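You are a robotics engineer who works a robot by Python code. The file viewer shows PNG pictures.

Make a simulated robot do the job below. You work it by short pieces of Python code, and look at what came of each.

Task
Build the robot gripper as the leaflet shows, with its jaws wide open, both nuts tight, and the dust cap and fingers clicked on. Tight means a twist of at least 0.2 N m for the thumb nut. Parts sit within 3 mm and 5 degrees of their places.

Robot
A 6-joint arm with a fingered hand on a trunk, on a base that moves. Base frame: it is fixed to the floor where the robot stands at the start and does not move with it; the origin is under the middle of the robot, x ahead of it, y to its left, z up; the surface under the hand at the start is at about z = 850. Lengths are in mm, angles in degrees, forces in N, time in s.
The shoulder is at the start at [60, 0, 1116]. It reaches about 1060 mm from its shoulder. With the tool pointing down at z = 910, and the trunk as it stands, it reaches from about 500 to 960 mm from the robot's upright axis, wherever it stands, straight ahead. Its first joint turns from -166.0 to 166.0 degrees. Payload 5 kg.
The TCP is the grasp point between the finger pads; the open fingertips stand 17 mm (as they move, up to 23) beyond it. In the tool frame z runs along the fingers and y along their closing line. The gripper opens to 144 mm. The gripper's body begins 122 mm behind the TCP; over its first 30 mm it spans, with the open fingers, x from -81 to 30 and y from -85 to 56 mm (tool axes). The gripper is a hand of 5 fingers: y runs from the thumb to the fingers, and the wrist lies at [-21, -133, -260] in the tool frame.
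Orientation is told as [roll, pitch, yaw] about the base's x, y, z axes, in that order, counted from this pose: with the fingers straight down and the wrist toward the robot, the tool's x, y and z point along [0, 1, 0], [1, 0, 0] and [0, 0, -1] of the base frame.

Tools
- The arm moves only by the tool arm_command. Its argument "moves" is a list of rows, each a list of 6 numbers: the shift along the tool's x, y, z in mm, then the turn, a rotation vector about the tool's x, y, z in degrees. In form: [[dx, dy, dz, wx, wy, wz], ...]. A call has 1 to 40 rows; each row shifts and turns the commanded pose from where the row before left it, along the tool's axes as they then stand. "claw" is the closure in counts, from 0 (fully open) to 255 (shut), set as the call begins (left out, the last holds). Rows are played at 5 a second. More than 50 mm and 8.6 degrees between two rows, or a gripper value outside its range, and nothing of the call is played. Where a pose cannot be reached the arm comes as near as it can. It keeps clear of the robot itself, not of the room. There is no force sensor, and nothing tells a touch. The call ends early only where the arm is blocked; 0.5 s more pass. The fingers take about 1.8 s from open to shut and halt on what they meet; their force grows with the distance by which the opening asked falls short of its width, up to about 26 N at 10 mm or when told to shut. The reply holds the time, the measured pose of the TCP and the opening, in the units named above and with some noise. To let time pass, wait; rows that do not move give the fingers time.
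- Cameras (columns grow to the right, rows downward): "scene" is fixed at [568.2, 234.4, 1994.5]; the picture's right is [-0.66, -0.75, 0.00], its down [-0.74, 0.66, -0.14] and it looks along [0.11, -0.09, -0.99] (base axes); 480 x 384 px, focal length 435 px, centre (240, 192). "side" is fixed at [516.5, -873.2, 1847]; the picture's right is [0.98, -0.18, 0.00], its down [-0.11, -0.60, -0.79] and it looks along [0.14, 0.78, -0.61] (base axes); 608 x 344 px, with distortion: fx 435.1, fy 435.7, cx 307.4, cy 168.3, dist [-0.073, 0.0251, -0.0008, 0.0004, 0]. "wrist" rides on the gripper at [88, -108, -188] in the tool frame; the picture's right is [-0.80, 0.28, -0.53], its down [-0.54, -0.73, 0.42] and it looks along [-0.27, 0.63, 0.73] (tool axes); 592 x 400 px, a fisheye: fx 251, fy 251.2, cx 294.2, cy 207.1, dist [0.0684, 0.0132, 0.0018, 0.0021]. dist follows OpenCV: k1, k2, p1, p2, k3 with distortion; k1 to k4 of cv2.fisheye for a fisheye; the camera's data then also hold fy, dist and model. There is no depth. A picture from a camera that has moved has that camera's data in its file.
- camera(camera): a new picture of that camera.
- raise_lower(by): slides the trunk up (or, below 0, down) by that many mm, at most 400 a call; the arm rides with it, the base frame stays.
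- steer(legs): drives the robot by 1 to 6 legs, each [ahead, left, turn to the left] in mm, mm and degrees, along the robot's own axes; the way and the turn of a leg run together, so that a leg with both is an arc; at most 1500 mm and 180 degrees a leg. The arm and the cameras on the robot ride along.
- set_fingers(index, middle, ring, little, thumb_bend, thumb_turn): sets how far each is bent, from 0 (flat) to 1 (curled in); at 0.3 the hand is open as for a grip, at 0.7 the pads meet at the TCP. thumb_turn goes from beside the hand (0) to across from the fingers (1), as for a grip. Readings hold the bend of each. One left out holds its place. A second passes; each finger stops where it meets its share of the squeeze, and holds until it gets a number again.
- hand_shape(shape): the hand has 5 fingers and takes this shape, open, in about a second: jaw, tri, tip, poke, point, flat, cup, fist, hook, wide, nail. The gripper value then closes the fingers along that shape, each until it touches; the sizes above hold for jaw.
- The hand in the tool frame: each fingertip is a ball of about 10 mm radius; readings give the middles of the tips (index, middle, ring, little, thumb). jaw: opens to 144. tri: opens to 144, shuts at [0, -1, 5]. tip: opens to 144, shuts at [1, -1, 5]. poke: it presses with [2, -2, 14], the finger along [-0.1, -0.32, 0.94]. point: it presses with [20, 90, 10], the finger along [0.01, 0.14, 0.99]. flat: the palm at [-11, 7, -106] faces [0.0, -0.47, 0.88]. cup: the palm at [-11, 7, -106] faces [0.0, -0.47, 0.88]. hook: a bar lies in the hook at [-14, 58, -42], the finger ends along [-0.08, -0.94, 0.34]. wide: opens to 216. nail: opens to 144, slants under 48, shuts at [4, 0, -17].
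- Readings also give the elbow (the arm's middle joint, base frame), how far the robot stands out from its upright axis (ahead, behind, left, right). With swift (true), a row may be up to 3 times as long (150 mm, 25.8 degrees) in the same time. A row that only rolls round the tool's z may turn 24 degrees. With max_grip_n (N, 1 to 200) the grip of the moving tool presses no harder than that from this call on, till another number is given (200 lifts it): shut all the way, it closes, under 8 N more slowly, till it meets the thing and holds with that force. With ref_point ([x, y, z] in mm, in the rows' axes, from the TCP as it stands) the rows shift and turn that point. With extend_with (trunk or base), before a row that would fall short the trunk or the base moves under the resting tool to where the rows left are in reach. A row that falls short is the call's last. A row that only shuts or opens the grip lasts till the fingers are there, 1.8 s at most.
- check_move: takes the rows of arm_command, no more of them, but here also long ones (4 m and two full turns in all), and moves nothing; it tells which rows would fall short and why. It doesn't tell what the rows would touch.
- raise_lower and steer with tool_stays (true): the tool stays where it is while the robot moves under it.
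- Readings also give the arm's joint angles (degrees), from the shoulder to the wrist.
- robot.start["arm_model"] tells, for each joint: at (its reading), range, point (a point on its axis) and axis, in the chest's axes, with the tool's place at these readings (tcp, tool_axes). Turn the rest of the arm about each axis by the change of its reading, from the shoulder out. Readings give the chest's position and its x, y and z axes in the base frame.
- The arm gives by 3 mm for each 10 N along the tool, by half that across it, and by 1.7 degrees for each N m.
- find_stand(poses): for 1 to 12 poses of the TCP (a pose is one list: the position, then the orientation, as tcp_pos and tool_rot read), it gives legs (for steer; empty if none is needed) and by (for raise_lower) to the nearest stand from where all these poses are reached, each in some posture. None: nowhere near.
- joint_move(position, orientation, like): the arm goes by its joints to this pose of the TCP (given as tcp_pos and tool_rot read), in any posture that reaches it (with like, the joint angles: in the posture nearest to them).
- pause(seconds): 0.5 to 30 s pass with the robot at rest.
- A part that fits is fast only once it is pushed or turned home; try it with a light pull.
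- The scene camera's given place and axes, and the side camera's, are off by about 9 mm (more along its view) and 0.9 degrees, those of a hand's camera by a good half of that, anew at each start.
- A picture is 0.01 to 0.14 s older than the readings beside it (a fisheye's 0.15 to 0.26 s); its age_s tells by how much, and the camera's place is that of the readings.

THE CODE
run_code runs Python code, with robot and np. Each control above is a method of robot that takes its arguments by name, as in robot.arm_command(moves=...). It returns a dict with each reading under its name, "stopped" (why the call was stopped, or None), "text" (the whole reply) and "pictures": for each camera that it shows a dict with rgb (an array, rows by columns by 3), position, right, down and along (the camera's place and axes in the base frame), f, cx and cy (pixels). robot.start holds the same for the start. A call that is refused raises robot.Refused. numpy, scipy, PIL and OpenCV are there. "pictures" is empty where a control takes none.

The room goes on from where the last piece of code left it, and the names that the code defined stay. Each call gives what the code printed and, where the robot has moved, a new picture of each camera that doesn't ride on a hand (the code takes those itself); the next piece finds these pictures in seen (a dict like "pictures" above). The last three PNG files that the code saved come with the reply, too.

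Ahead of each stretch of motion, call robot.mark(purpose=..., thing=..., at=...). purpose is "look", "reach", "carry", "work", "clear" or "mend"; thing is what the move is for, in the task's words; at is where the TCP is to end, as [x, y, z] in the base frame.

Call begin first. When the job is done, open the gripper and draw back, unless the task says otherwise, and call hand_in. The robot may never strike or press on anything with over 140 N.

Request:
begin()

```text
The code runs in /workdir/runs/start0.
time: 0.0
tcp_pos: [528.2, 101.7, 1187.0]
tool_rot: [0.0, 0.1, 0.0]
gripper_width: 143.5
shape: jaw
bend: [0.3, 0.3, 0.3, 0.3, 0.3, 0.97]
fingertips: [[9.1, 81.4, 4.5], [-15.6, 81.8, 6.4], [-39.8, 83.2, -0.4], [-60.8, 80.3, -26.0], [-0.4, -83.1, 3.1]]
joint angles: [-13.4, -17.2, 0.0, 115.3, -25.4, 53.9, 4.3]
elbow: [-8.1, -17.1, 1465.9]
trunk travel left (down, up): [-525.0, 65.0]
robot x, y, heading: [-1.0, 0.6, -0.2]
stands out: [637.0, 319.0, 319.0, 319.0]
chest position: [0.4, 0.3, 1116.1]
chest axes: [[1.0, 0.0, -0.0004], [0.0, 1.0, -0.0006], [0.0004, 0.0006, 1.0]]
at 0 s; pictures: scene, side
```

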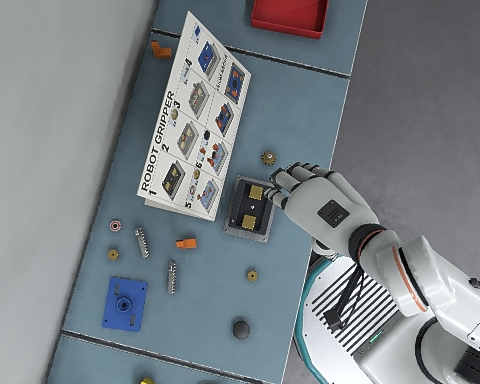

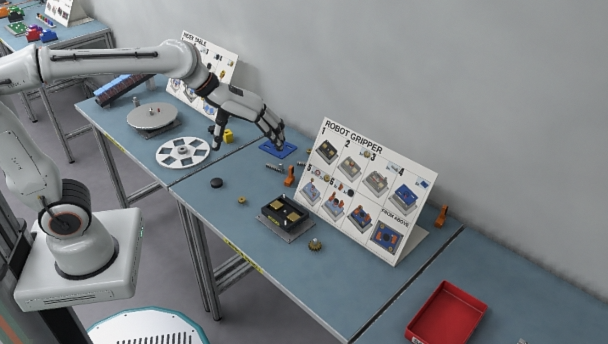

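```python
from PIL import Image
import cv2, os
print(robot.start.keys())
print(robot.start['arm_model'])
def save(name,img,s=1,crop=None):
    im=Image.fromarray(np.asarray(img).astype(np.uint8))
    if crop: im=im.crop(crop)
    if s!=1: im=im.resize((int(im.width*s),int(im.height*s)),Image.LANCZOS)
    im.save(name)
sc=robot.camera(camera='scene'); sd=robot.camera(camera='side'); wr=robot.camera(camera='wrist')
for r in (sc,sd,wr):
    for k,v in r['pictures'].items():
        print(k,{a:b for a,b in v.items() if a!='rgb'})
save('a.png',sc['pictures']['scene']['rgb'],4,(80,0,330,384))
save('b.png',sd['pictures']['side']['rgb'],5,(200,100,470,280))
save('c.png',wr['pictures']['wrist']['rgb'],2.5)
```

```text
dict_keys(['stopped', 'text', 'time', 'tcp_pos', 'tool_rot', 'gripper_width', 'shape', 'bend', 'fingertips', 'joint angles', 'elbow', 'trunk travel left (down, up)', 'robot x, y, heading', 'stands out', 'chest position', 'chest axes', 'pictures', 'arm_model'])
{'at': [-13.43, -17.18, 0.0, 115.28, -25.42, 53.88, 4.3], 'range': [[-164.0, 164.0], [-84.0, 118.0], [0.0, 0.0], [2.0, 147.0], [-164.0, 164.0], [-164.0, 164.0], [-172.0, 172.0]], 'point': [[59.6, -0.5, -171.4], [59.6, -0.6, 0.3], [29.0, -8.0, 101.6], [-5.8, -16.4, 349.7], [125.9, 15.0, 370.1], [394.6, 79.2, 330.9], [436.8, 79.2, 275.0]], 'axis': [[0.0004, 0.0006, -1.0], [-0.2322, 0.9727, 0.0005], [0.0, 0.0, 0.0], [-0.2322, 0.9727, 0.0005], [0.963, 0.23, -0.1404], [0.2493, 0.8638, -0.4378], [0.6022, 0.0006, -0.7983]], 'slides': [False, False, False, False, False, False, False], 'tcp': [528.1, 100.7, 70.8], 'tool_axes': [[-0.0001, 1.0, 0.0007], [1.0, 0.0001, 0.0005], [0.0005, 0.0007, -1.0]]}
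scene {'position': array([ 568.2,  234.4, 1994.5]), 'right': array([-0.6618, -0.7497,  0.    ]), 'down': array([-0.742 ,  0.6551, -0.1425]), 'along': array([ 0.1068, -0.0943, -0.9898]), 'f': 435.4, 'cx': 240.0, 'cy': 192.0, 'age_s': 0.125}
side {'position': array([ 516.5, -873.2, 1847. ]), 'right': array([ 0.9839, -0.1785,  0.    ]), 'down': array([-0.1095, -0.6036, -0.7897]), 'along': array([ 0.141 ,  0.777 , -0.6135]), 'f': 435.1, 'cx': 307.4, 'cy': 168.3, 'fy': 435.7, 'dist': array([-0.073 ,  0.0251, -0.0008,  0.0004,  0.    ]), 'model': 'radial', 'age_s': 0.112}
wrist {'position': array([ 422.7,  189.7, 1373.9]), 'right': array([ 0.2856, -0.7961,  0.5335]), 'down': array([-0.7245, -0.5438, -0.4236]), 'along': array([ 0.6273, -0.2656, -0.7321]), 'f': 251.0, 'cx': 294.2, 'cy': 207.1, 'fy': 251.2, 'dist': array([0.0684, 0.0132, 0.0018, 0.0021]), 'model': 'fisheye', 'age_s': 0.18}
at 0 s; pictures: a.png, b.png, c.png
```

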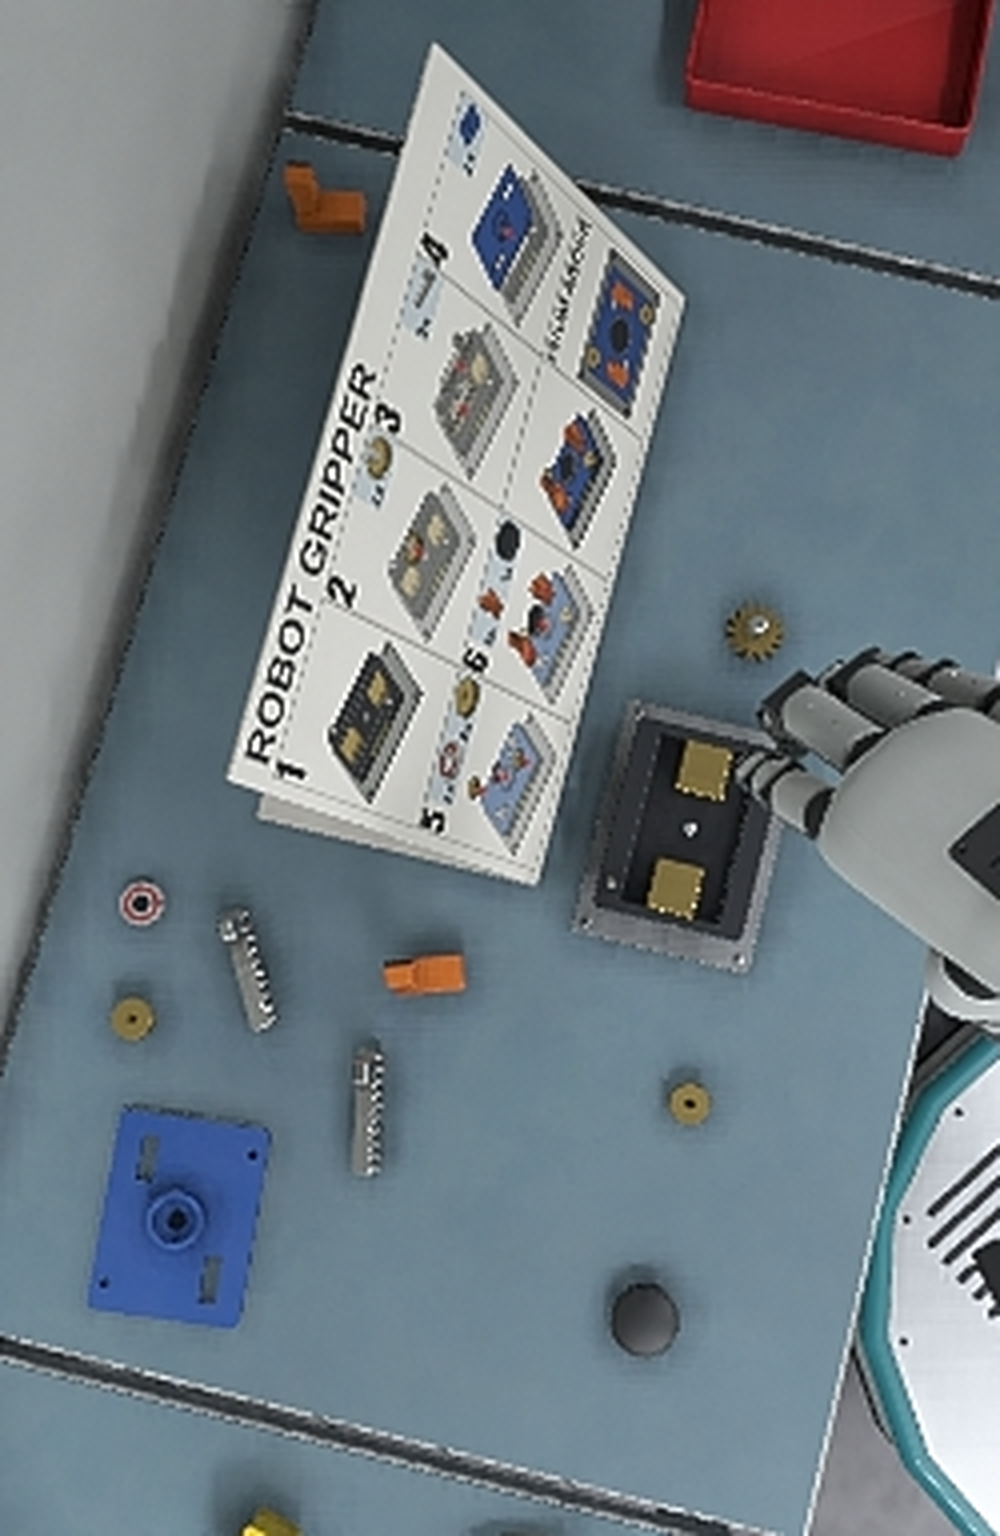

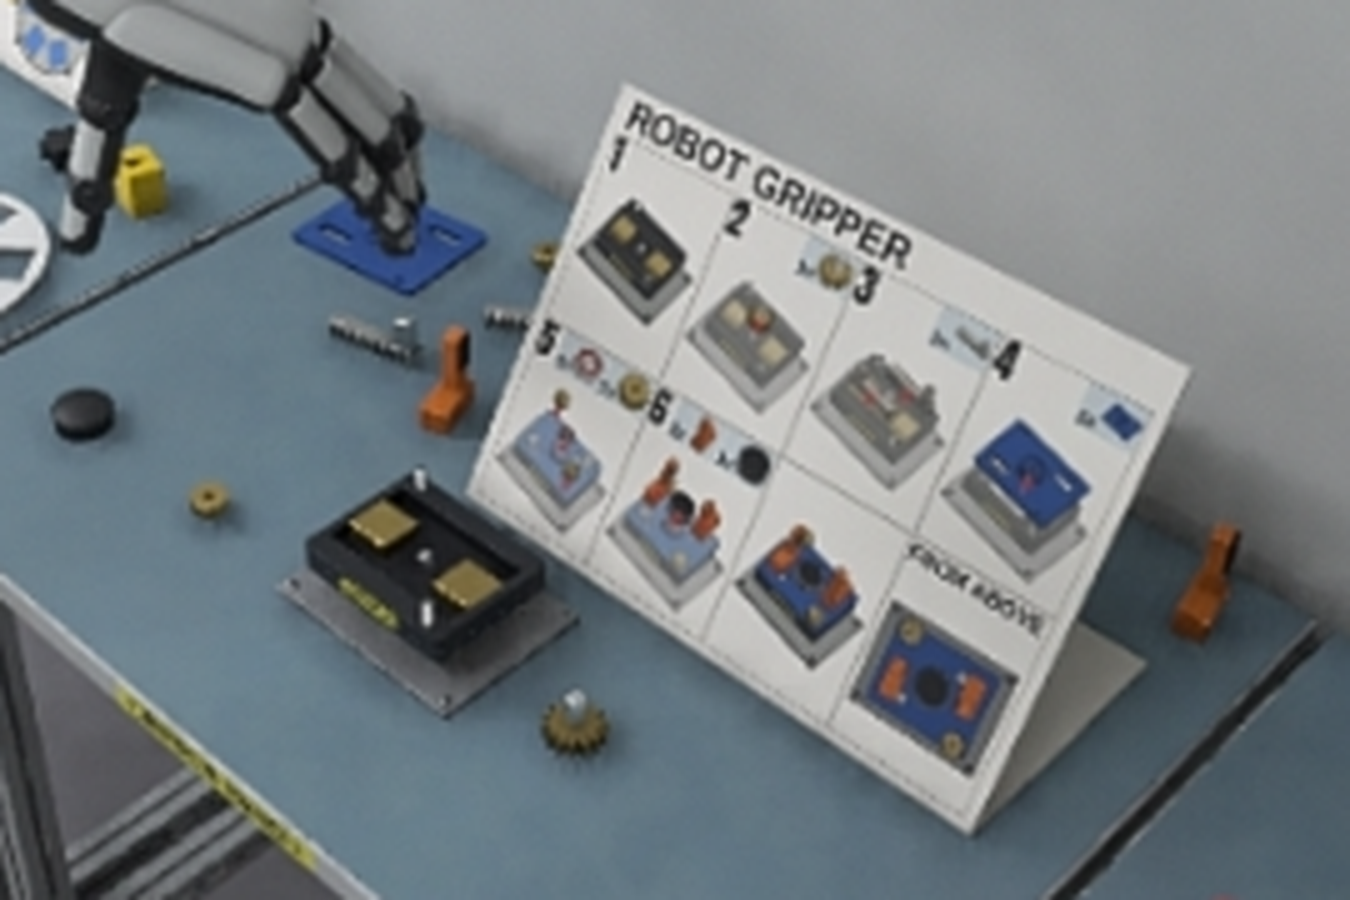

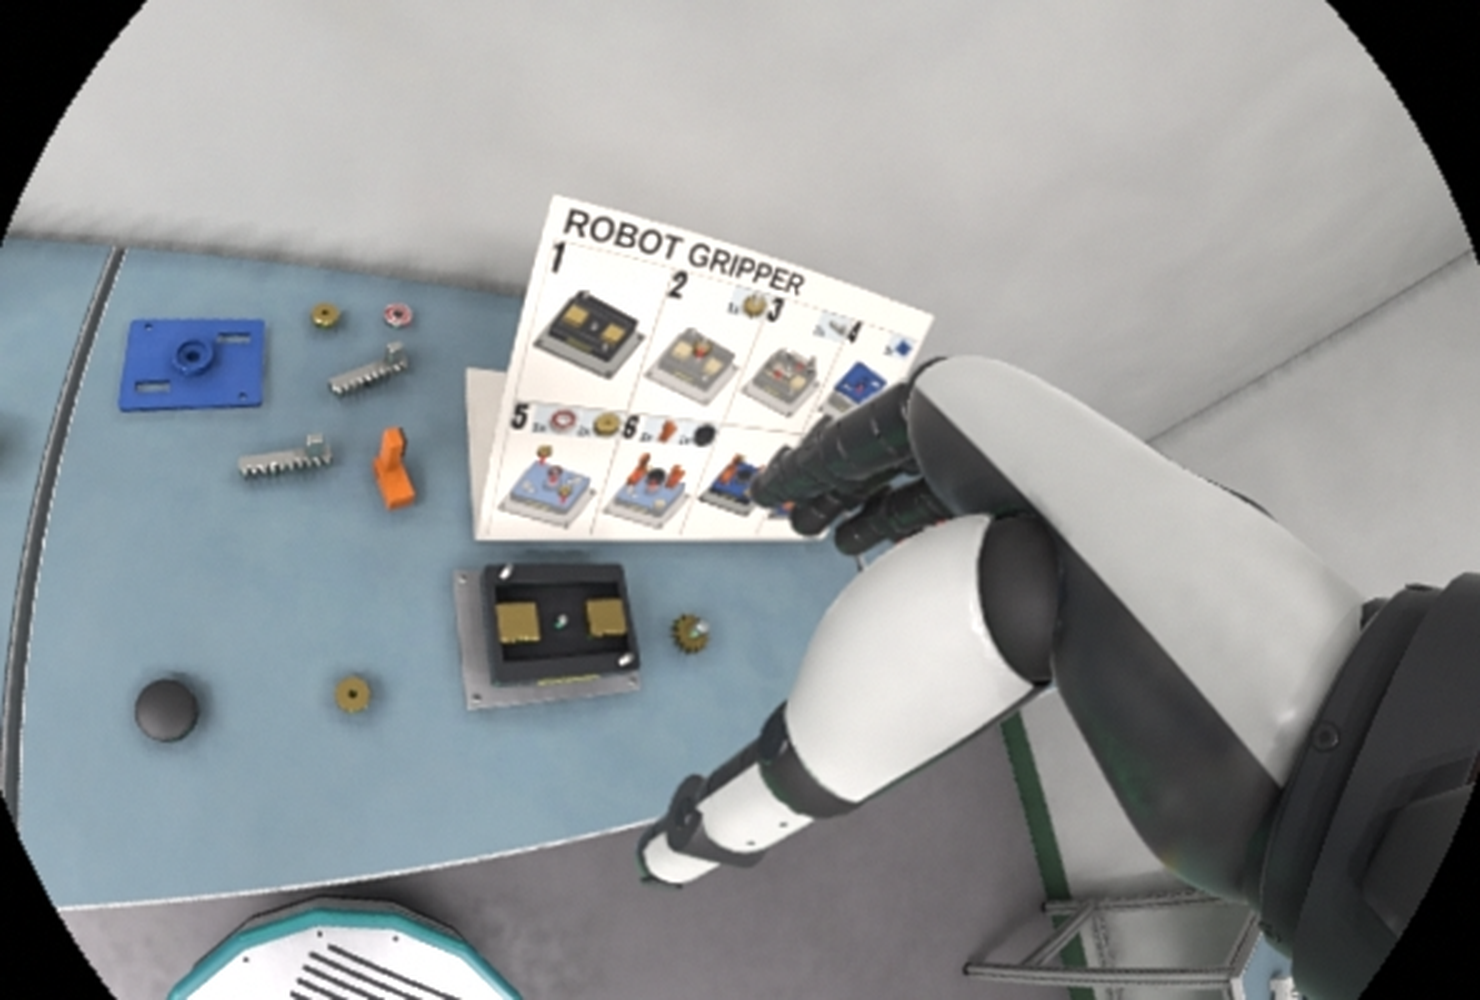

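```python
from scipy.spatial.transform import Rotation as Rot
def grab(cam,n=6):
    acc=[];ps=[]
    for i in range(n):
        r=robot.camera(camera=cam); p=r['pictures'][cam]; acc.append(p['rgb'].astype(float)); ps.append(p)
    p=dict(ps[-1]); p['rgb']=np.mean(acc,0)
    for k in ('position','right','down','along'):
        p[k]=np.mean([q[k] for q in ps],0)
    p['r']={k:v for k,v in r.items() if k!='pictures'}
    return p
def camR(p):
    M=np.array([p['right'],p['down'],p['along']],float)
    u,s,vt=np.linalg.svd(M); return u@vt
def proj(p,X):
    X=np.asarray(X,float); sh=X.shape[:-1]
    Q=(X.reshape(-1,3)-p['position'])@camR(p).T
    fx=p['f'];fy=p.get('fy',fx);m=p.get('model')
    if m=='fisheye':
        r=np.hypot(Q[:,0],Q[:,1]); th=np.arctan2(r,Q[:,2]); k=p['dist']
        td=th*(1+k[0]*th**2+k[1]*th**4+k[2]*th**6+k[3]*th**8)
        x=Q[:,0]/np.maximum(r,1e-9)*td;y=Q[:,1]/np.maximum(r,1e-9)*td
    else:
        x=Q[:,0]/Q[:,2];y=Q[:,1]/Q[:,2]
        if m=='radial':
            k1,k2,p1,p2,k3=p['dist'];r2=x*x+y*y;g=1+k1*r2+k2*r2**2+k3*r2**3
            x,y=x*g+2*p1*x*y+p2*(r2+2*x*x),y*g+p1*(r2+2*y*y)+2*p2*x*y
    return np.stack([fx*x+p['cx'],fy*y+p['cy']],-1).reshape(sh+(2,))
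def ray(p,uv):
    u,v=uv;fx=p['f'];fy=p.get('fy',fx);m=p.get('model')
    x=(u-p['cx'])/fx;y=(v-p['cy'])/fy
    if m=='fisheye':
        td=np.hypot(x,y);k=p['dist'];th=td
        for i in range(30):
            f=th*(1+k[0]*th**2+k[1]*th**4+k[2]*th**6+k[3]*th**8)-td
            th-=f/(1+3*k[0]*th**2+5*k[1]*th**4+7*k[2]*th**6+9*k[3]*th**8)
        d=np.array([x/td*np.sin(th),y/td*np.sin(th),np.cos(th)])
    else:
        if m=='radial':
            K=np.array([[fx,0,p['cx']],[0,fy,p['cy']],[0,0,1]])
            x,y=cv2.undistortPoints(np.array([[[u,v]]],float),K,np.array(p['dist']))[0,0]
        d=np.array([x,y,1.]);d/=np.linalg.norm(d)
    return camR(p).T@d
def onz(p,uv,z):
    d=ray(p,uv);o=np.array(p['position']);return o+d*(z-o[2])/d[2]
def tri(obs):
    A=np.zeros((3,3));b=np.zeros(3)
    for p,uv in obs:
        d=ray(p,uv);M=np.eye(3)-np.outer(d,d);A+=M;b+=M@p['position']
    X=np.linalg.solve(A,b)
    return X,[np.round(proj(p,X)-uv,1) for p,uv in obs]
def warp(p,O,U,V,w,h):
    j,i=np.meshgrid(np.arange(w),np.arange(h))
    X=np.array(O)+j[...,None]*np.array(U)+i[...,None]*np.array(V)
    uv=proj(p,X).astype(np.float32)
    return np.clip(cv2.remap(p['rgb'].astype(np.float32),uv[...,0],uv[...,1],cv2.INTER_CUBIC),0,255)
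SC0=grab('scene',10);SD0=grab('side',10);W0=grab('wrist',10)
print(W0['r'])
def rect_quad(p,pts,w,h):
    H=cv2.getPerspectiveTransform(np.float32([[0,0],[w,0],[w,h],[0,h]]),np.float32(pts))
    return np.clip(cv2.warpPerspective(p['rgb'].astype(np.float32),H,(w,h),flags=cv2.INTER_CUBIC|cv2.WARP_INVERSE_MAP),0,255)
a=rect_quad(SD0,[(200+626/5-.5,100+84/5-.5),(200+1192/5-.5,100+368/5-.5),(200+975/5-.5,100+835/5-.5),(200+468/5-.5,100+495/5-.5)],1500,1000)
save('a.png',a)
b=rect_quad(SC0,[(80+228/4-.5,778/4-.5),(80+435/4-.5,42/4-.5),(80+686/4-.5,295/4-.5),(80+538/4-.5,885/4-.5)],1500,1000)
save('b.png',b)
save('c.png',W0['rgb'],7,(175,70,385,225))
```

```text
{'stopped': None, 'text': 'taken', 'taken': ''}
at 0 s; pictures: a.png, b.png, c.png
```

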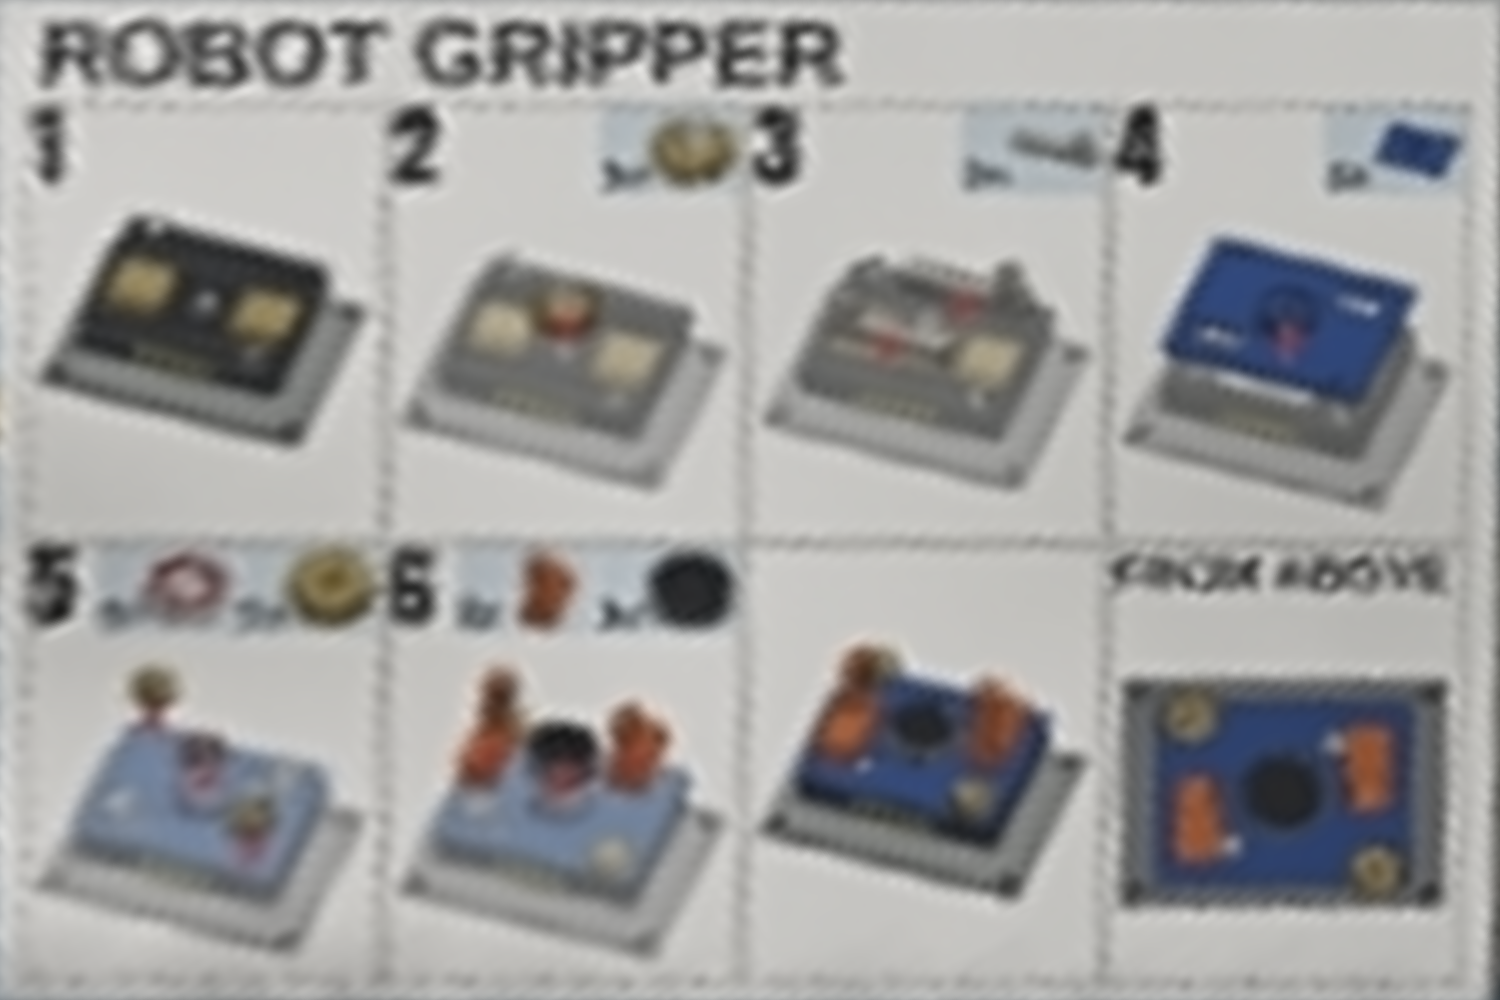

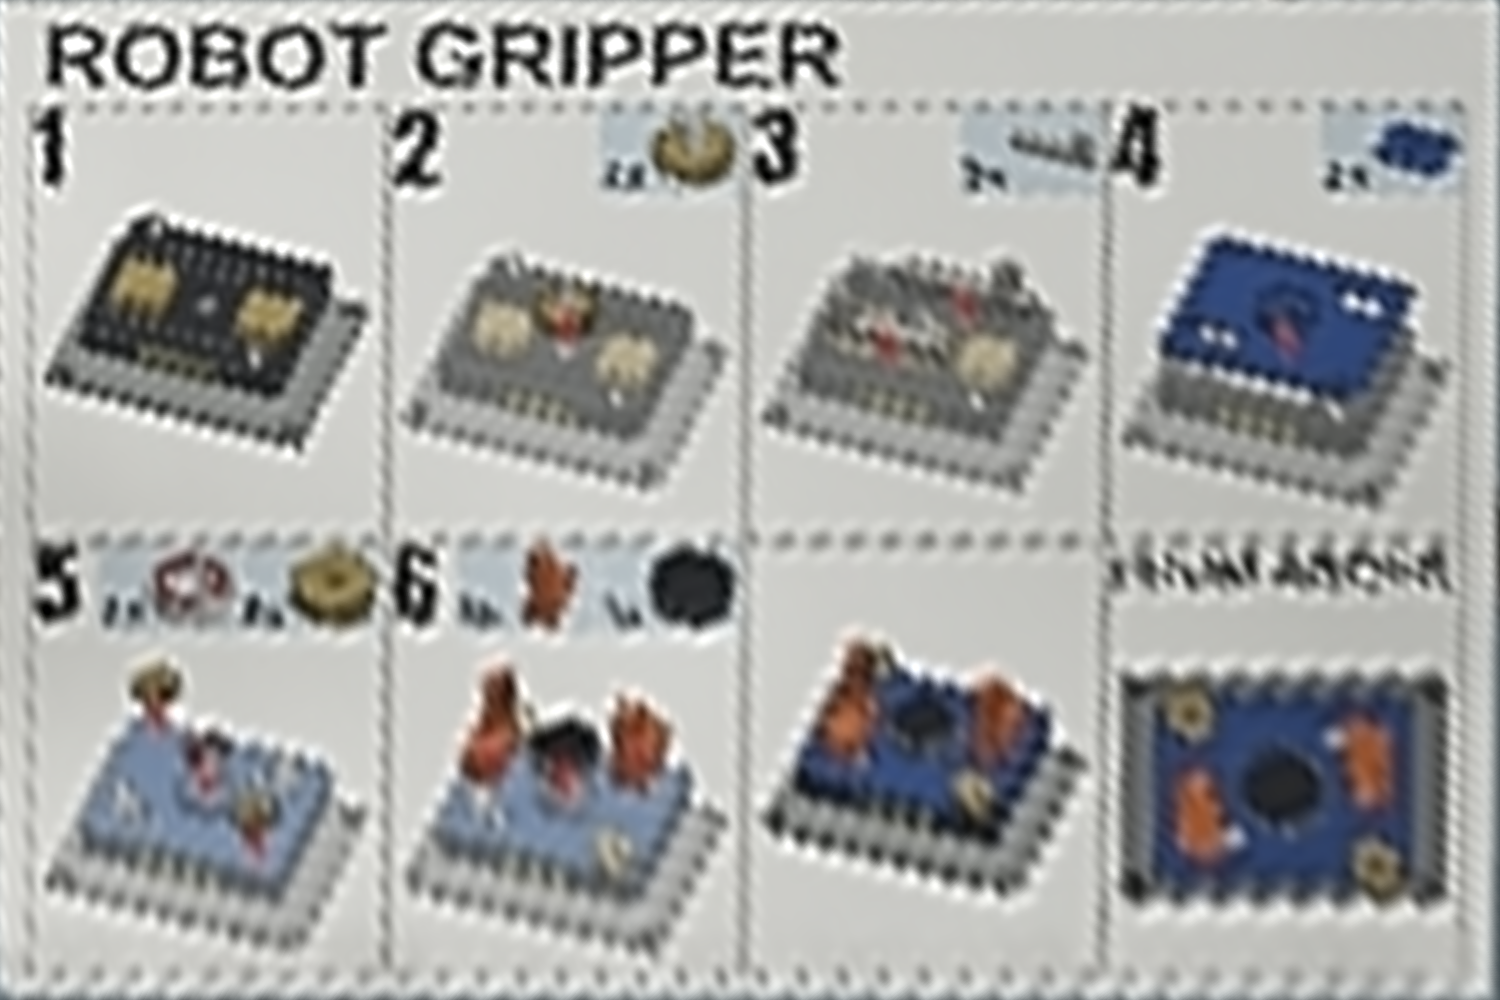

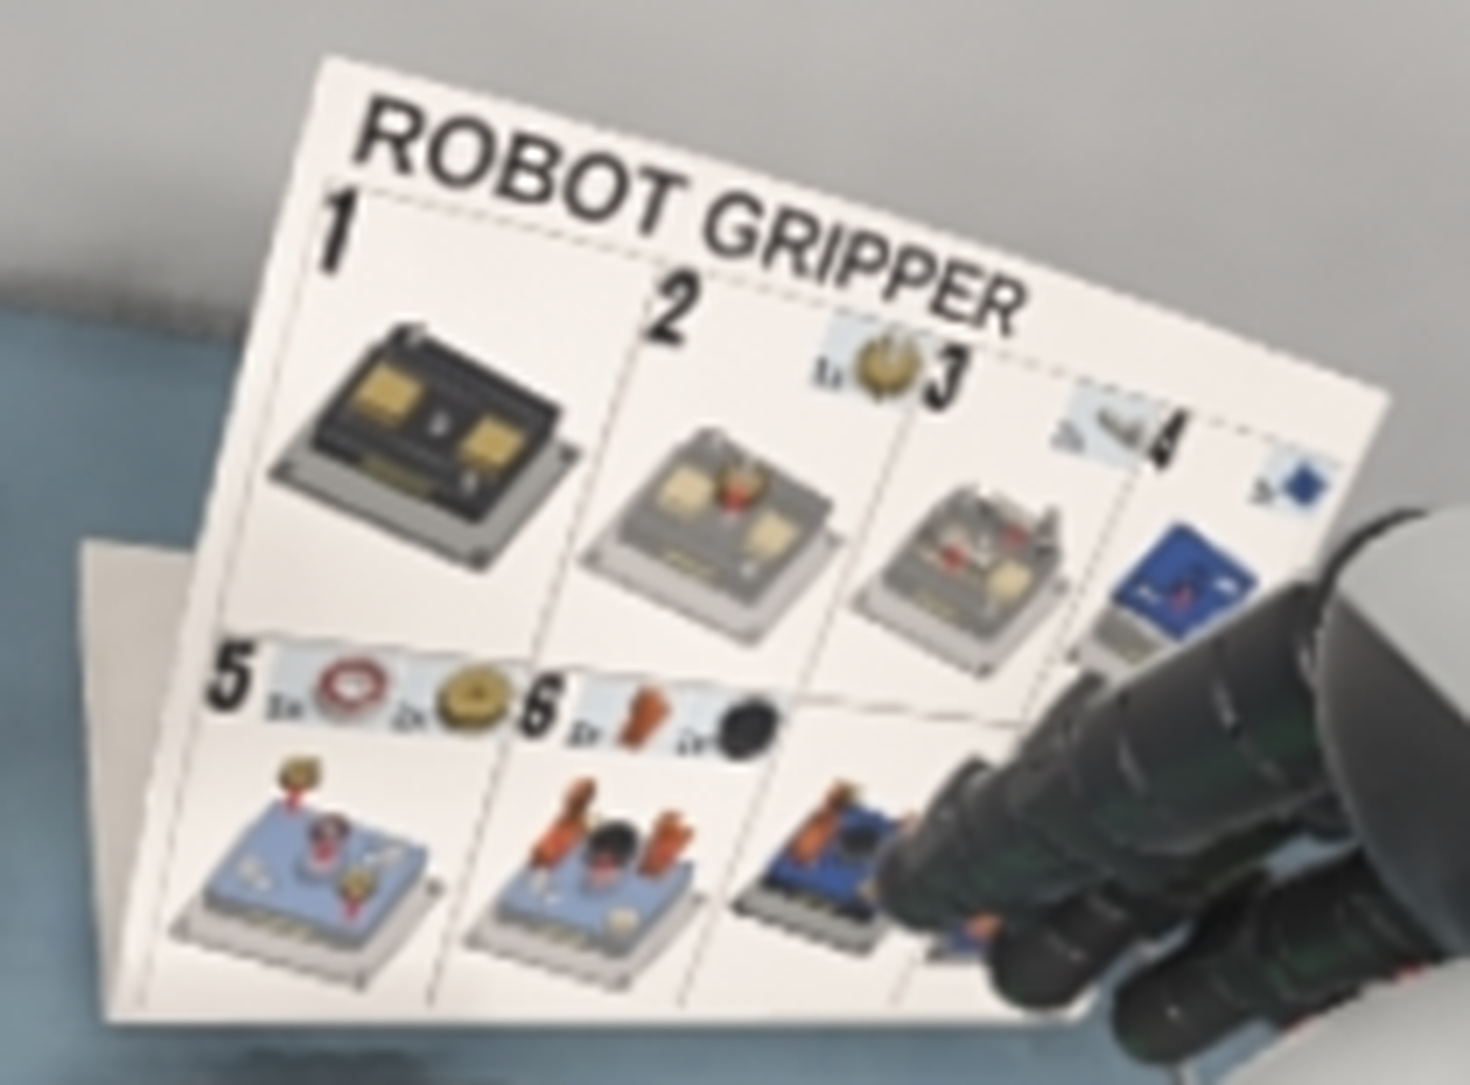

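```python
def zoom(name,p,box,s,grid=10,pts=None):
    x0,y0,x1,y1=box
    img=np.clip(p['rgb'],0,255).astype(np.uint8)[y0:y1,x0:x1]
    im=cv2.resize(img,None,fx=s,fy=s,interpolation=cv2.INTER_CUBIC).copy()
    if grid:
        for x in range((x0//grid+1)*grid,x1,grid):
            X=int((x-x0+.5)*s); cv2.line(im,(X,0),(X,8),(255,255,0),1); cv2.putText(im,str(x),(X-12,20),0,.4,(255,255,0),1)
        for y in range((y0//grid+1)*grid,y1,grid):
            Y=int((y-y0+.5)*s); cv2.line(im,(0,Y),(8,Y),(255,255,0),1); cv2.putText(im,str(y),(10,Y+4),0,.4,(255,255,0),1)
    if pts is not None:
        for u,v in np.reshape(pts,(-1,2)):
            cv2.circle(im,(int((u-x0+.5)*s),int((v-y0+.5)*s)),2,(255,0,255),-1)
    if name: Image.fromarray(im).save(name)
    return im
zoom('a.png',SC0,(90,130,300,350),6)
zoom('b.png',SD0,(200,130,340,260),9)
zoom('c.png',W0,(40,110,300,310),6)
```

```text
at 0 s; pictures: a.png, b.png, c.png
```

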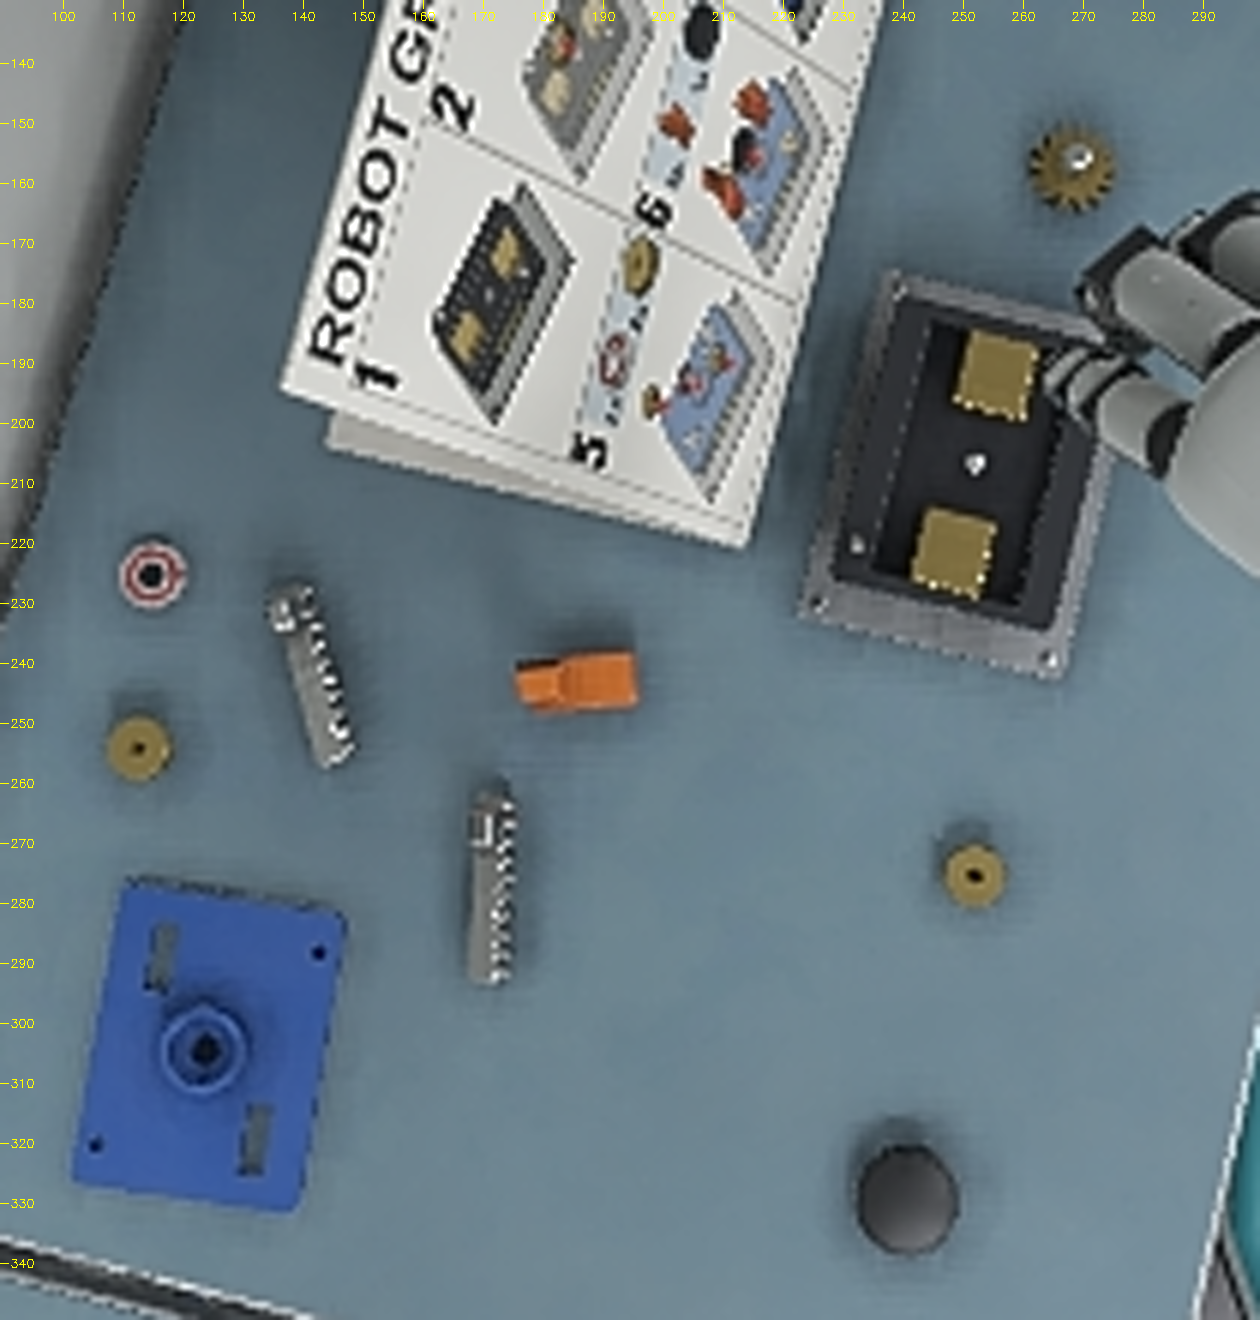

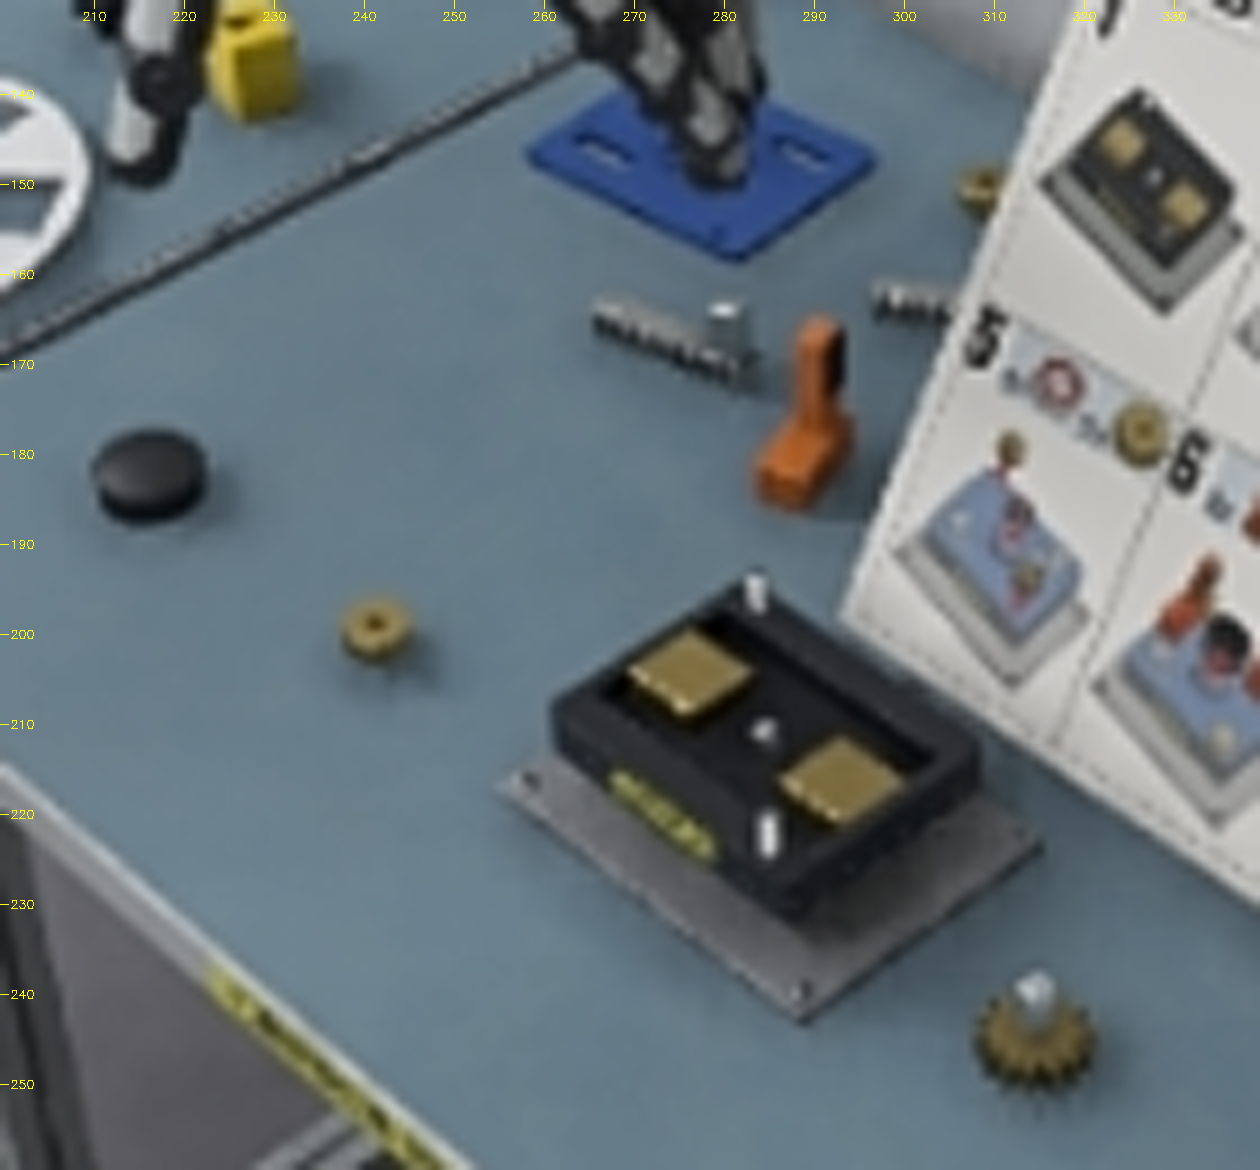

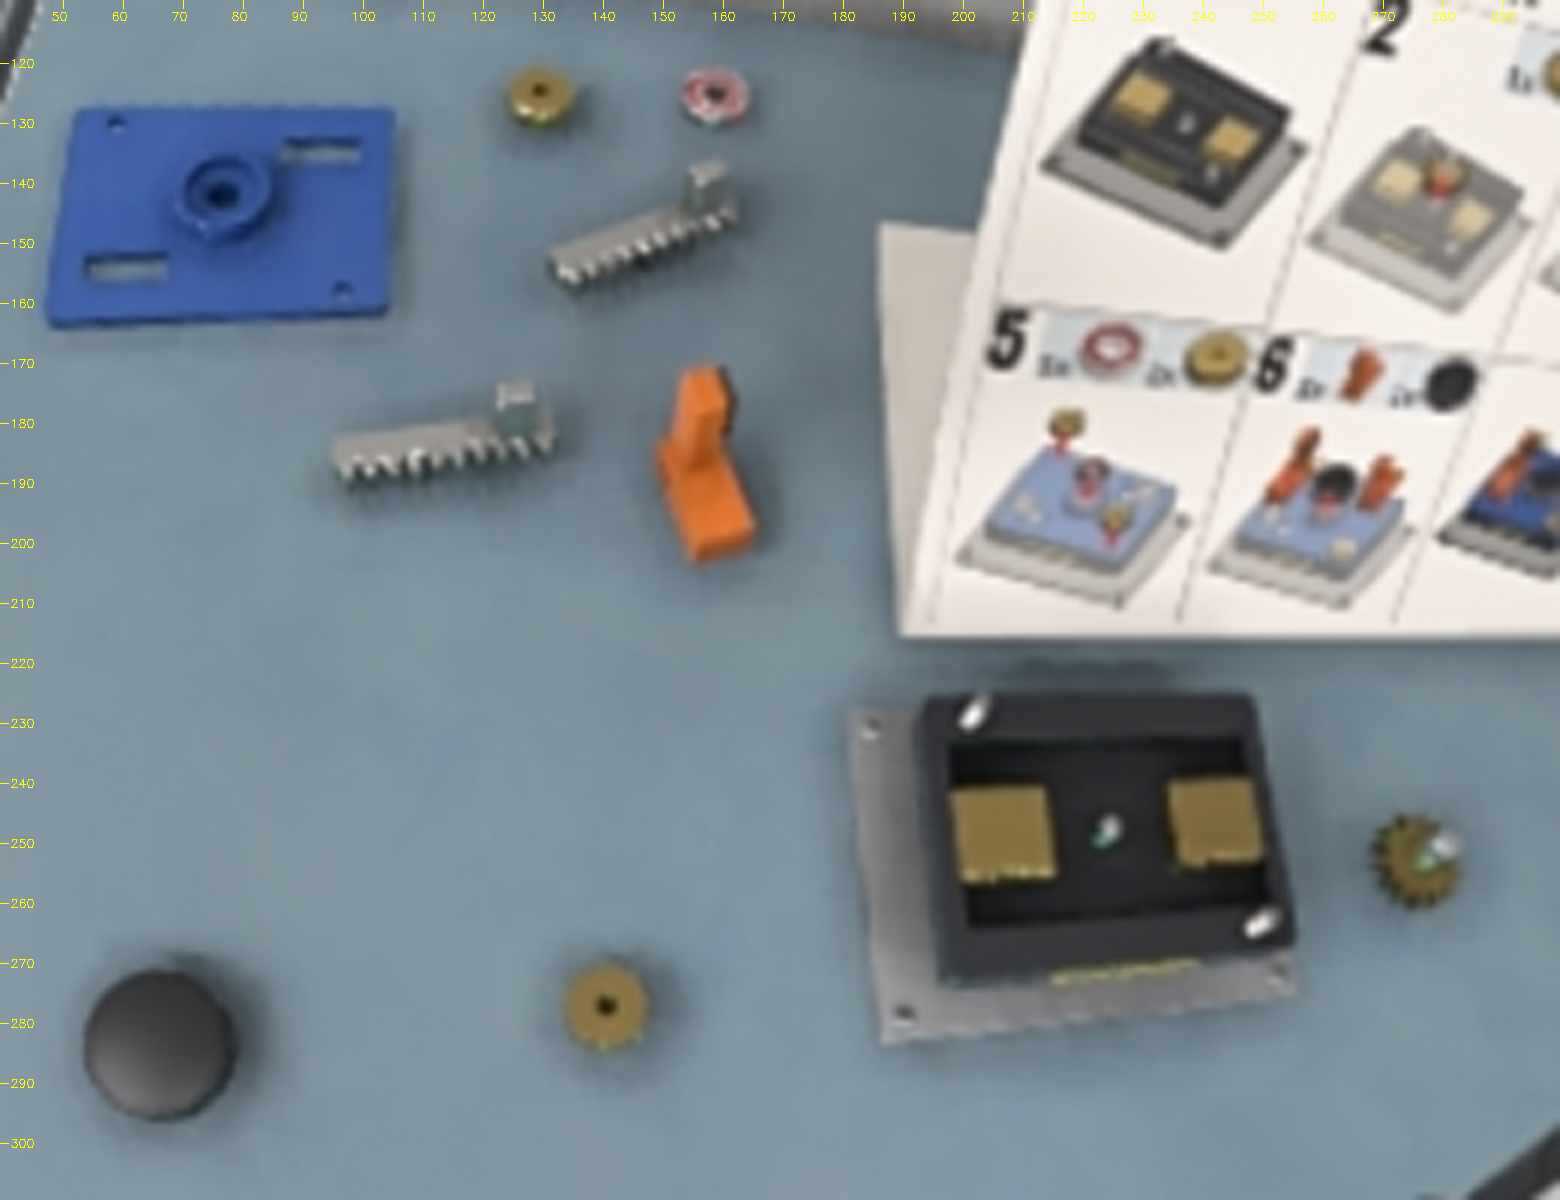

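```python
from scipy.optimize import least_squares
np.set_printoptions(precision=1,suppress=True,linewidth=150)
def Z(x0,y0,s): return lambda X,Y:(x0+X/s-.5,y0+Y/s-.5)
a=Z(90,130,6);b=Z(200,130,9);c=Z(40,110,6)
OBS={'scrLB':{'SC':a(820,601),'W0':c(871,728)},
'scrLF':{'SC':a(1050,660),'SD':b(531,778),'W0':c(905,1013)},
'scrRB':{'SC':a(900,289),'SD':b(1018,836)},
'scrRF':{'SD':b(803,991),'W0':c(1277,975)},
'pin':{'SC':a(975,463),'SD':b(764,728),'W0':c(1110,826)},
'studB':{'SC':a(858,544),'SD':b(756,580),'W0':c(979,707)},
'studF':{'SD':b(768,818),'W0':c(1268,918)},
'nutA':{'SC':a(975,876),'SD':b(376,623),'W0':c(606,1005)},
'nutB':{'SC':a(139,748),'SD':b(985,181),'W0':c(540,91)},
'bear':{'SC':a(152,575),'W0':c(716,93)},
'cap':{'SC':a(907,1200),'SD':b(150,465),'W0':c(160,1045)},
'pinion':{'SC':a(1080,157),'SD':b(1036,986),'W0':c(1445,845)},
'covRF':{'SC':a(319,953),'SD':b(718,236),'W0':c(343,290)},
'covLB':{'SC':a(96,1145),'W0':c(116,124)},
'leafBL':{'SC':a(745,548),'SD':b(838,615),'W0':c(900,636)},
'leafKL':{'SC':a(326,447),'W0':c(880,223)},
'leafTL':{'SC':a(280,387),'SD':(200+626/5-.5,100+84/5-.5),'W0':(175+326/7-.5,70+55/7-.5)},
'leafTR':{'SC':(80+435/4-.5,42/4-.5),'SD':(200+1192/5-.5,100+368/5-.5),'W0':(175+1391/7-.5,70+395/7-.5)},
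'leafBR':{'SC':(80+686/4-.5,295/4-.5),'SD':(200+975/5-.5,100+835/5-.5)},
'fin2top':{'SC':(80+296/4-.5,175/4-.5),'SD':(200+1226/5-.5,100+531/5-.5)},
'fin1top':{'SC':a(537,690),'SD':b(820,327),'W0':c(703,382)},
'rack1peg':{'SC':a(485,828),'SD':b(727,311),'W0':c(515,392)},
'rack2peg':{'SC':a(283,613),'W0':c(706,170)},
}
PICS={'SC':SC0,'SD':SD0,'W0':W0}
def adj(p,d):
    q=dict(p);R=camR(p)
    q['position']=np.array(p['position'])+R.T@d[:3]
    R2=Rot.from_rotvec(np.radians(d[3:6])).as_matrix().T@R
    q['right'],q['down'],q['along']=R2
    return q
def ckey(k): return 0 if k.startswith('SC') else 1 if k.startswith('SD') else 2
def bundle(OBS,extra=None,verbose=True):
    names=list(OBS)
    X0=[tri([(PICS[k],uv) for k,uv in OBS[n].items()])[0] for n in names]
    def f(x):
        D=x[:18].reshape(3,6);X=x[18:].reshape(-1,3)
        P={k:adj(v,D[ckey(k)]) for k,v in PICS.items()}
        r=[]
        for n,Xi in zip(names,X):
            for k,uv in OBS[n].items(): r+=list((proj(P[k],Xi)-uv)/0.4)
        for i,s in enumerate((1,1,.55)):
            r+=list(D[i,:3]/(np.array([5,5,9])*s))+list(D[i,3:]/(.55*s))
        if extra: r+=list(extra(P,dict(zip(names,X))))
        return np.array(r)
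    s=least_squares(f,np.r_[np.zeros(18),np.ravel(X0)],loss='soft_l1',f_scale=2)
    D=s.x[:18].reshape(3,6);X=dict(zip(names,s.x[18:].reshape(-1,3)))
    if verbose:
        print(np.array2string(D,precision=2))
        for n in names: print(n,X[n],{k:np.round(proj(adj(PICS[k],D[ckey(k)]),X[n])-uv,1).tolist() for k,uv in OBS[n].items()})
    return D,X
D,X=bundle(OBS)
```

```text
[[ 5.   -2.06 -2.86  0.03  0.1  -0.67]
 [ 2.96  1.12  4.31 -0.14  0.29 -0.31]
 [-1.2  -0.57 -2.49 -0.3   0.26  0.09]]
scrLB [636.7 211.9 854.7] {'SC': [-0.1, 0.2], 'W0': [0.2, 0.1]}
scrLF [552.6 152.1 856.9] {'SC': [-0.1, -0.2], 'SD': [-0.1, -0.1], 'W0': [-0.1, 0.1]}
scrRB [719.2  94.6 855.5] {'SC': [-0.1, -0.2], 'SD': [-0.3, 0.0]}
scrRF [634.8  35.9 854.2] {'SD': [0.1, -0.1], 'W0': [-0.0, 0.1]}
pin [635.4 124.2 894.4] {'SC': [0.1, 0.1], 'SD': [0.3, -0.1], 'W0': [0.0, 0.1]}
studB [640.7 184.3 910. ] {'SC': [0.2, -0.0], 'SD': [0.1, 0.1], 'W0': [-0.1, -0.2]}
studF [628.3  63.7 910.7] {'SD': [0.2, -0.1], 'W0': [-0.0, 0.1]}
nutA [503.7 237.3 863.2] {'SC': [0.1, 0.0], 'SD': [0.1, 0.0], 'W0': [-0.0, -0.1]}
nutB [778.5 473.3 866.1] {'SC': [0.0, 0.1], 'SD': [0.1, 0.0], 'W0': [0.1, -0.0]}
bear [835.4 424.3 857.4] {'SC': [0.0, -0.0], 'W0': [-0.0, -0.0]}
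cap [420.8 346.  861.3] {'SC': [0.5, -0.0], 'SD': [-0.1, 0.3], 'W0': [-0.2, -0.4]}
pinion [707.9   0.4 880.3] {'SC': [-0.1, 0.3], 'SD': [0.0, 0.1], 'W0': [0.2, -0.0]}
covRF [662.8 471.5 853.5] {'SC': [0.0, -0.1], 'SD': [0.2, -0.1], 'W0': [-0.1, 0.1]}
covLB [662.7 593.3 853. ] {'SC': [-0.0, -0.1], 'W0': [-0.1, 0.0]}
leafBL [675.1 221.8 853.8] {'SC': [0.0, 0.4], 'SD': [-0.1, 0.3], 'W0': [0.3, -0.2]}
leafKL [830.6 331.8 853. ] {'SC': [0.1, -0.1], 'W0': [-0.1, -0.0]}
leafTL [ 797.   307.4 1112.2] {'SC': [0.1, -0.1], 'SD': [0.0, 0.1], 'W0': [-0.1, -0.2]}
leafTR [1038.4  -32.9 1113.6] {'SC': [0.1, 0.0], 'SD': [0.1, -0.1], 'W0': [-0.1, 0.0]}
leafBR [ 919.8 -120.9  853.9] {'SC': [0.0, 0.0], 'SD': [0.0, -0.0]}
fin2top [1133.5   37.8  912.5] {'SC': [-0.1, -0.1], 'SD': [-0.2, 0.1]}
fin1top [683.1 323.7 914.2] {'SC': [-0.3, -0.7], 'SD': [-0.5, -0.1], 'W0': [-0.2, 0.2]}
rack1peg [655.  380.8 883.5] {'SC': [-0.3, 0.0], 'SD': [0.0, -0.3], 'W0': [0.1, 0.4]}
rack2peg [779.2 388.8 885.3] {'SC': [-0.2, 0.5], 'W0': [0.5, 0.1]}
at 0 s; pictures: none, as the robot has not moved
```

```python
TH=np.radians(-54.8); HC=np.array([635.2,124.0,850.])
def setframe(th,hc):
    global TH,HC,BU,BV,BM
    TH=th;HC=np.array(hc,float)
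    BU=np.array([np.cos(TH),np.sin(TH),0]);BV=np.array([-np.sin(TH),np.cos(TH),0]);BM=np.array([BU,BV,[0,0,1]]).T
setframe(TH,HC)
def B(u,v=None,h=None):
    if v is None: return HC+np.asarray(u,float)@BM.T
    return HC+BM@np.array([u,v,h],float)
def toB(X): return (np.asarray(X,float)-HC)@BM
for n in X: print(n,toB(X[n]))
print('robot',toB([0,0,0]))
def cal(p):
    m=p.get('model'); return adj(p,D[2] if m=='fisheye' else D[1] if m=='radial' else D[0])
def top(name,p,u0,u1,v0,v1,h,s,grid=10,pts=None):
    q=cal(p)
    im=warp(q,B(u0,v1,h),BU/s,-BV/s,int((u1-u0)*s),int((v1-v0)*s)).astype(np.uint8).copy()
    if grid:
        for u in range(int(np.ceil(u0/grid))*grid,int(u1),grid):
            x=int((u-u0)*s);cv2.line(im,(x,0),(x,8),(255,255,0),1);cv2.putText(im,str(u),(x-12,20),0,.4,(255,255,0),1)
            for v in range(int(np.ceil(v0/grid))*grid,int(v1),grid):
                cv2.circle(im,(x,int((v1-v)*s)),1,(255,255,0),-1)
        for v in range(int(np.ceil(v0/grid))*grid,int(v1),grid):
            y=int((v1-v)*s);cv2.line(im,(0,y),(8,y),(255,255,0),1);cv2.putText(im,str(v),(10,y+4),0,.4,(255,255,0),1)
    if pts is not None:
        for u,v in pts: cv2.circle(im,(int((u-u0)*s),int((v1-v)*s)),3,(255,0,255),-1)
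    if name: Image.fromarray(im).save(name)
    return im
top('a.png',SC0,-500,500,-250,480,0,1.5,50)
top('b.png',W0,-460,-100,100,380,6,4,20)
top('c.png',W0,-100,100,-70,70,46,7,10)
```

```text
scrLB [-71.   51.9   4.7]
scrLF [-70.6 -51.3   6.9]
scrRB [72.4 51.7  5.5]
scrRF [ 71.7 -51.1   4.2]
pin [-0.1  0.3 44.4]
studB [-46.1  39.3  60. ]
studF [ 45.3 -40.4  60.7]
nutA [-168.4  -42.2   13.2]
nutB [-202.8  318.5   16.1]
bear [-130.   336.7    7.4]
cap [-305.   -47.2   11.3]
pinion [142.9 -11.9  30.3]
covRF [-268.   222.9    3.5]
covLB [-367.7  293.     3. ]
leafBL [-56.9  88.9   3.8]
leafKL [-57.1 279.5   3. ]
leafTL [-56.6 237.9 262.2]
leafTR [360.6 239.  263.6]
leafBR [364.2  91.3   3.9]
fin2top [357.6 357.5  62.5]
fin1top [-135.6  154.2   64.2]
rack1peg [-198.4  164.2   33.5]
rack2peg [-133.4  270.3   35.3]
robot [-264.8 -590.5 -850. ]
at 0 s; pictures: a.png, b.png, c.png
```

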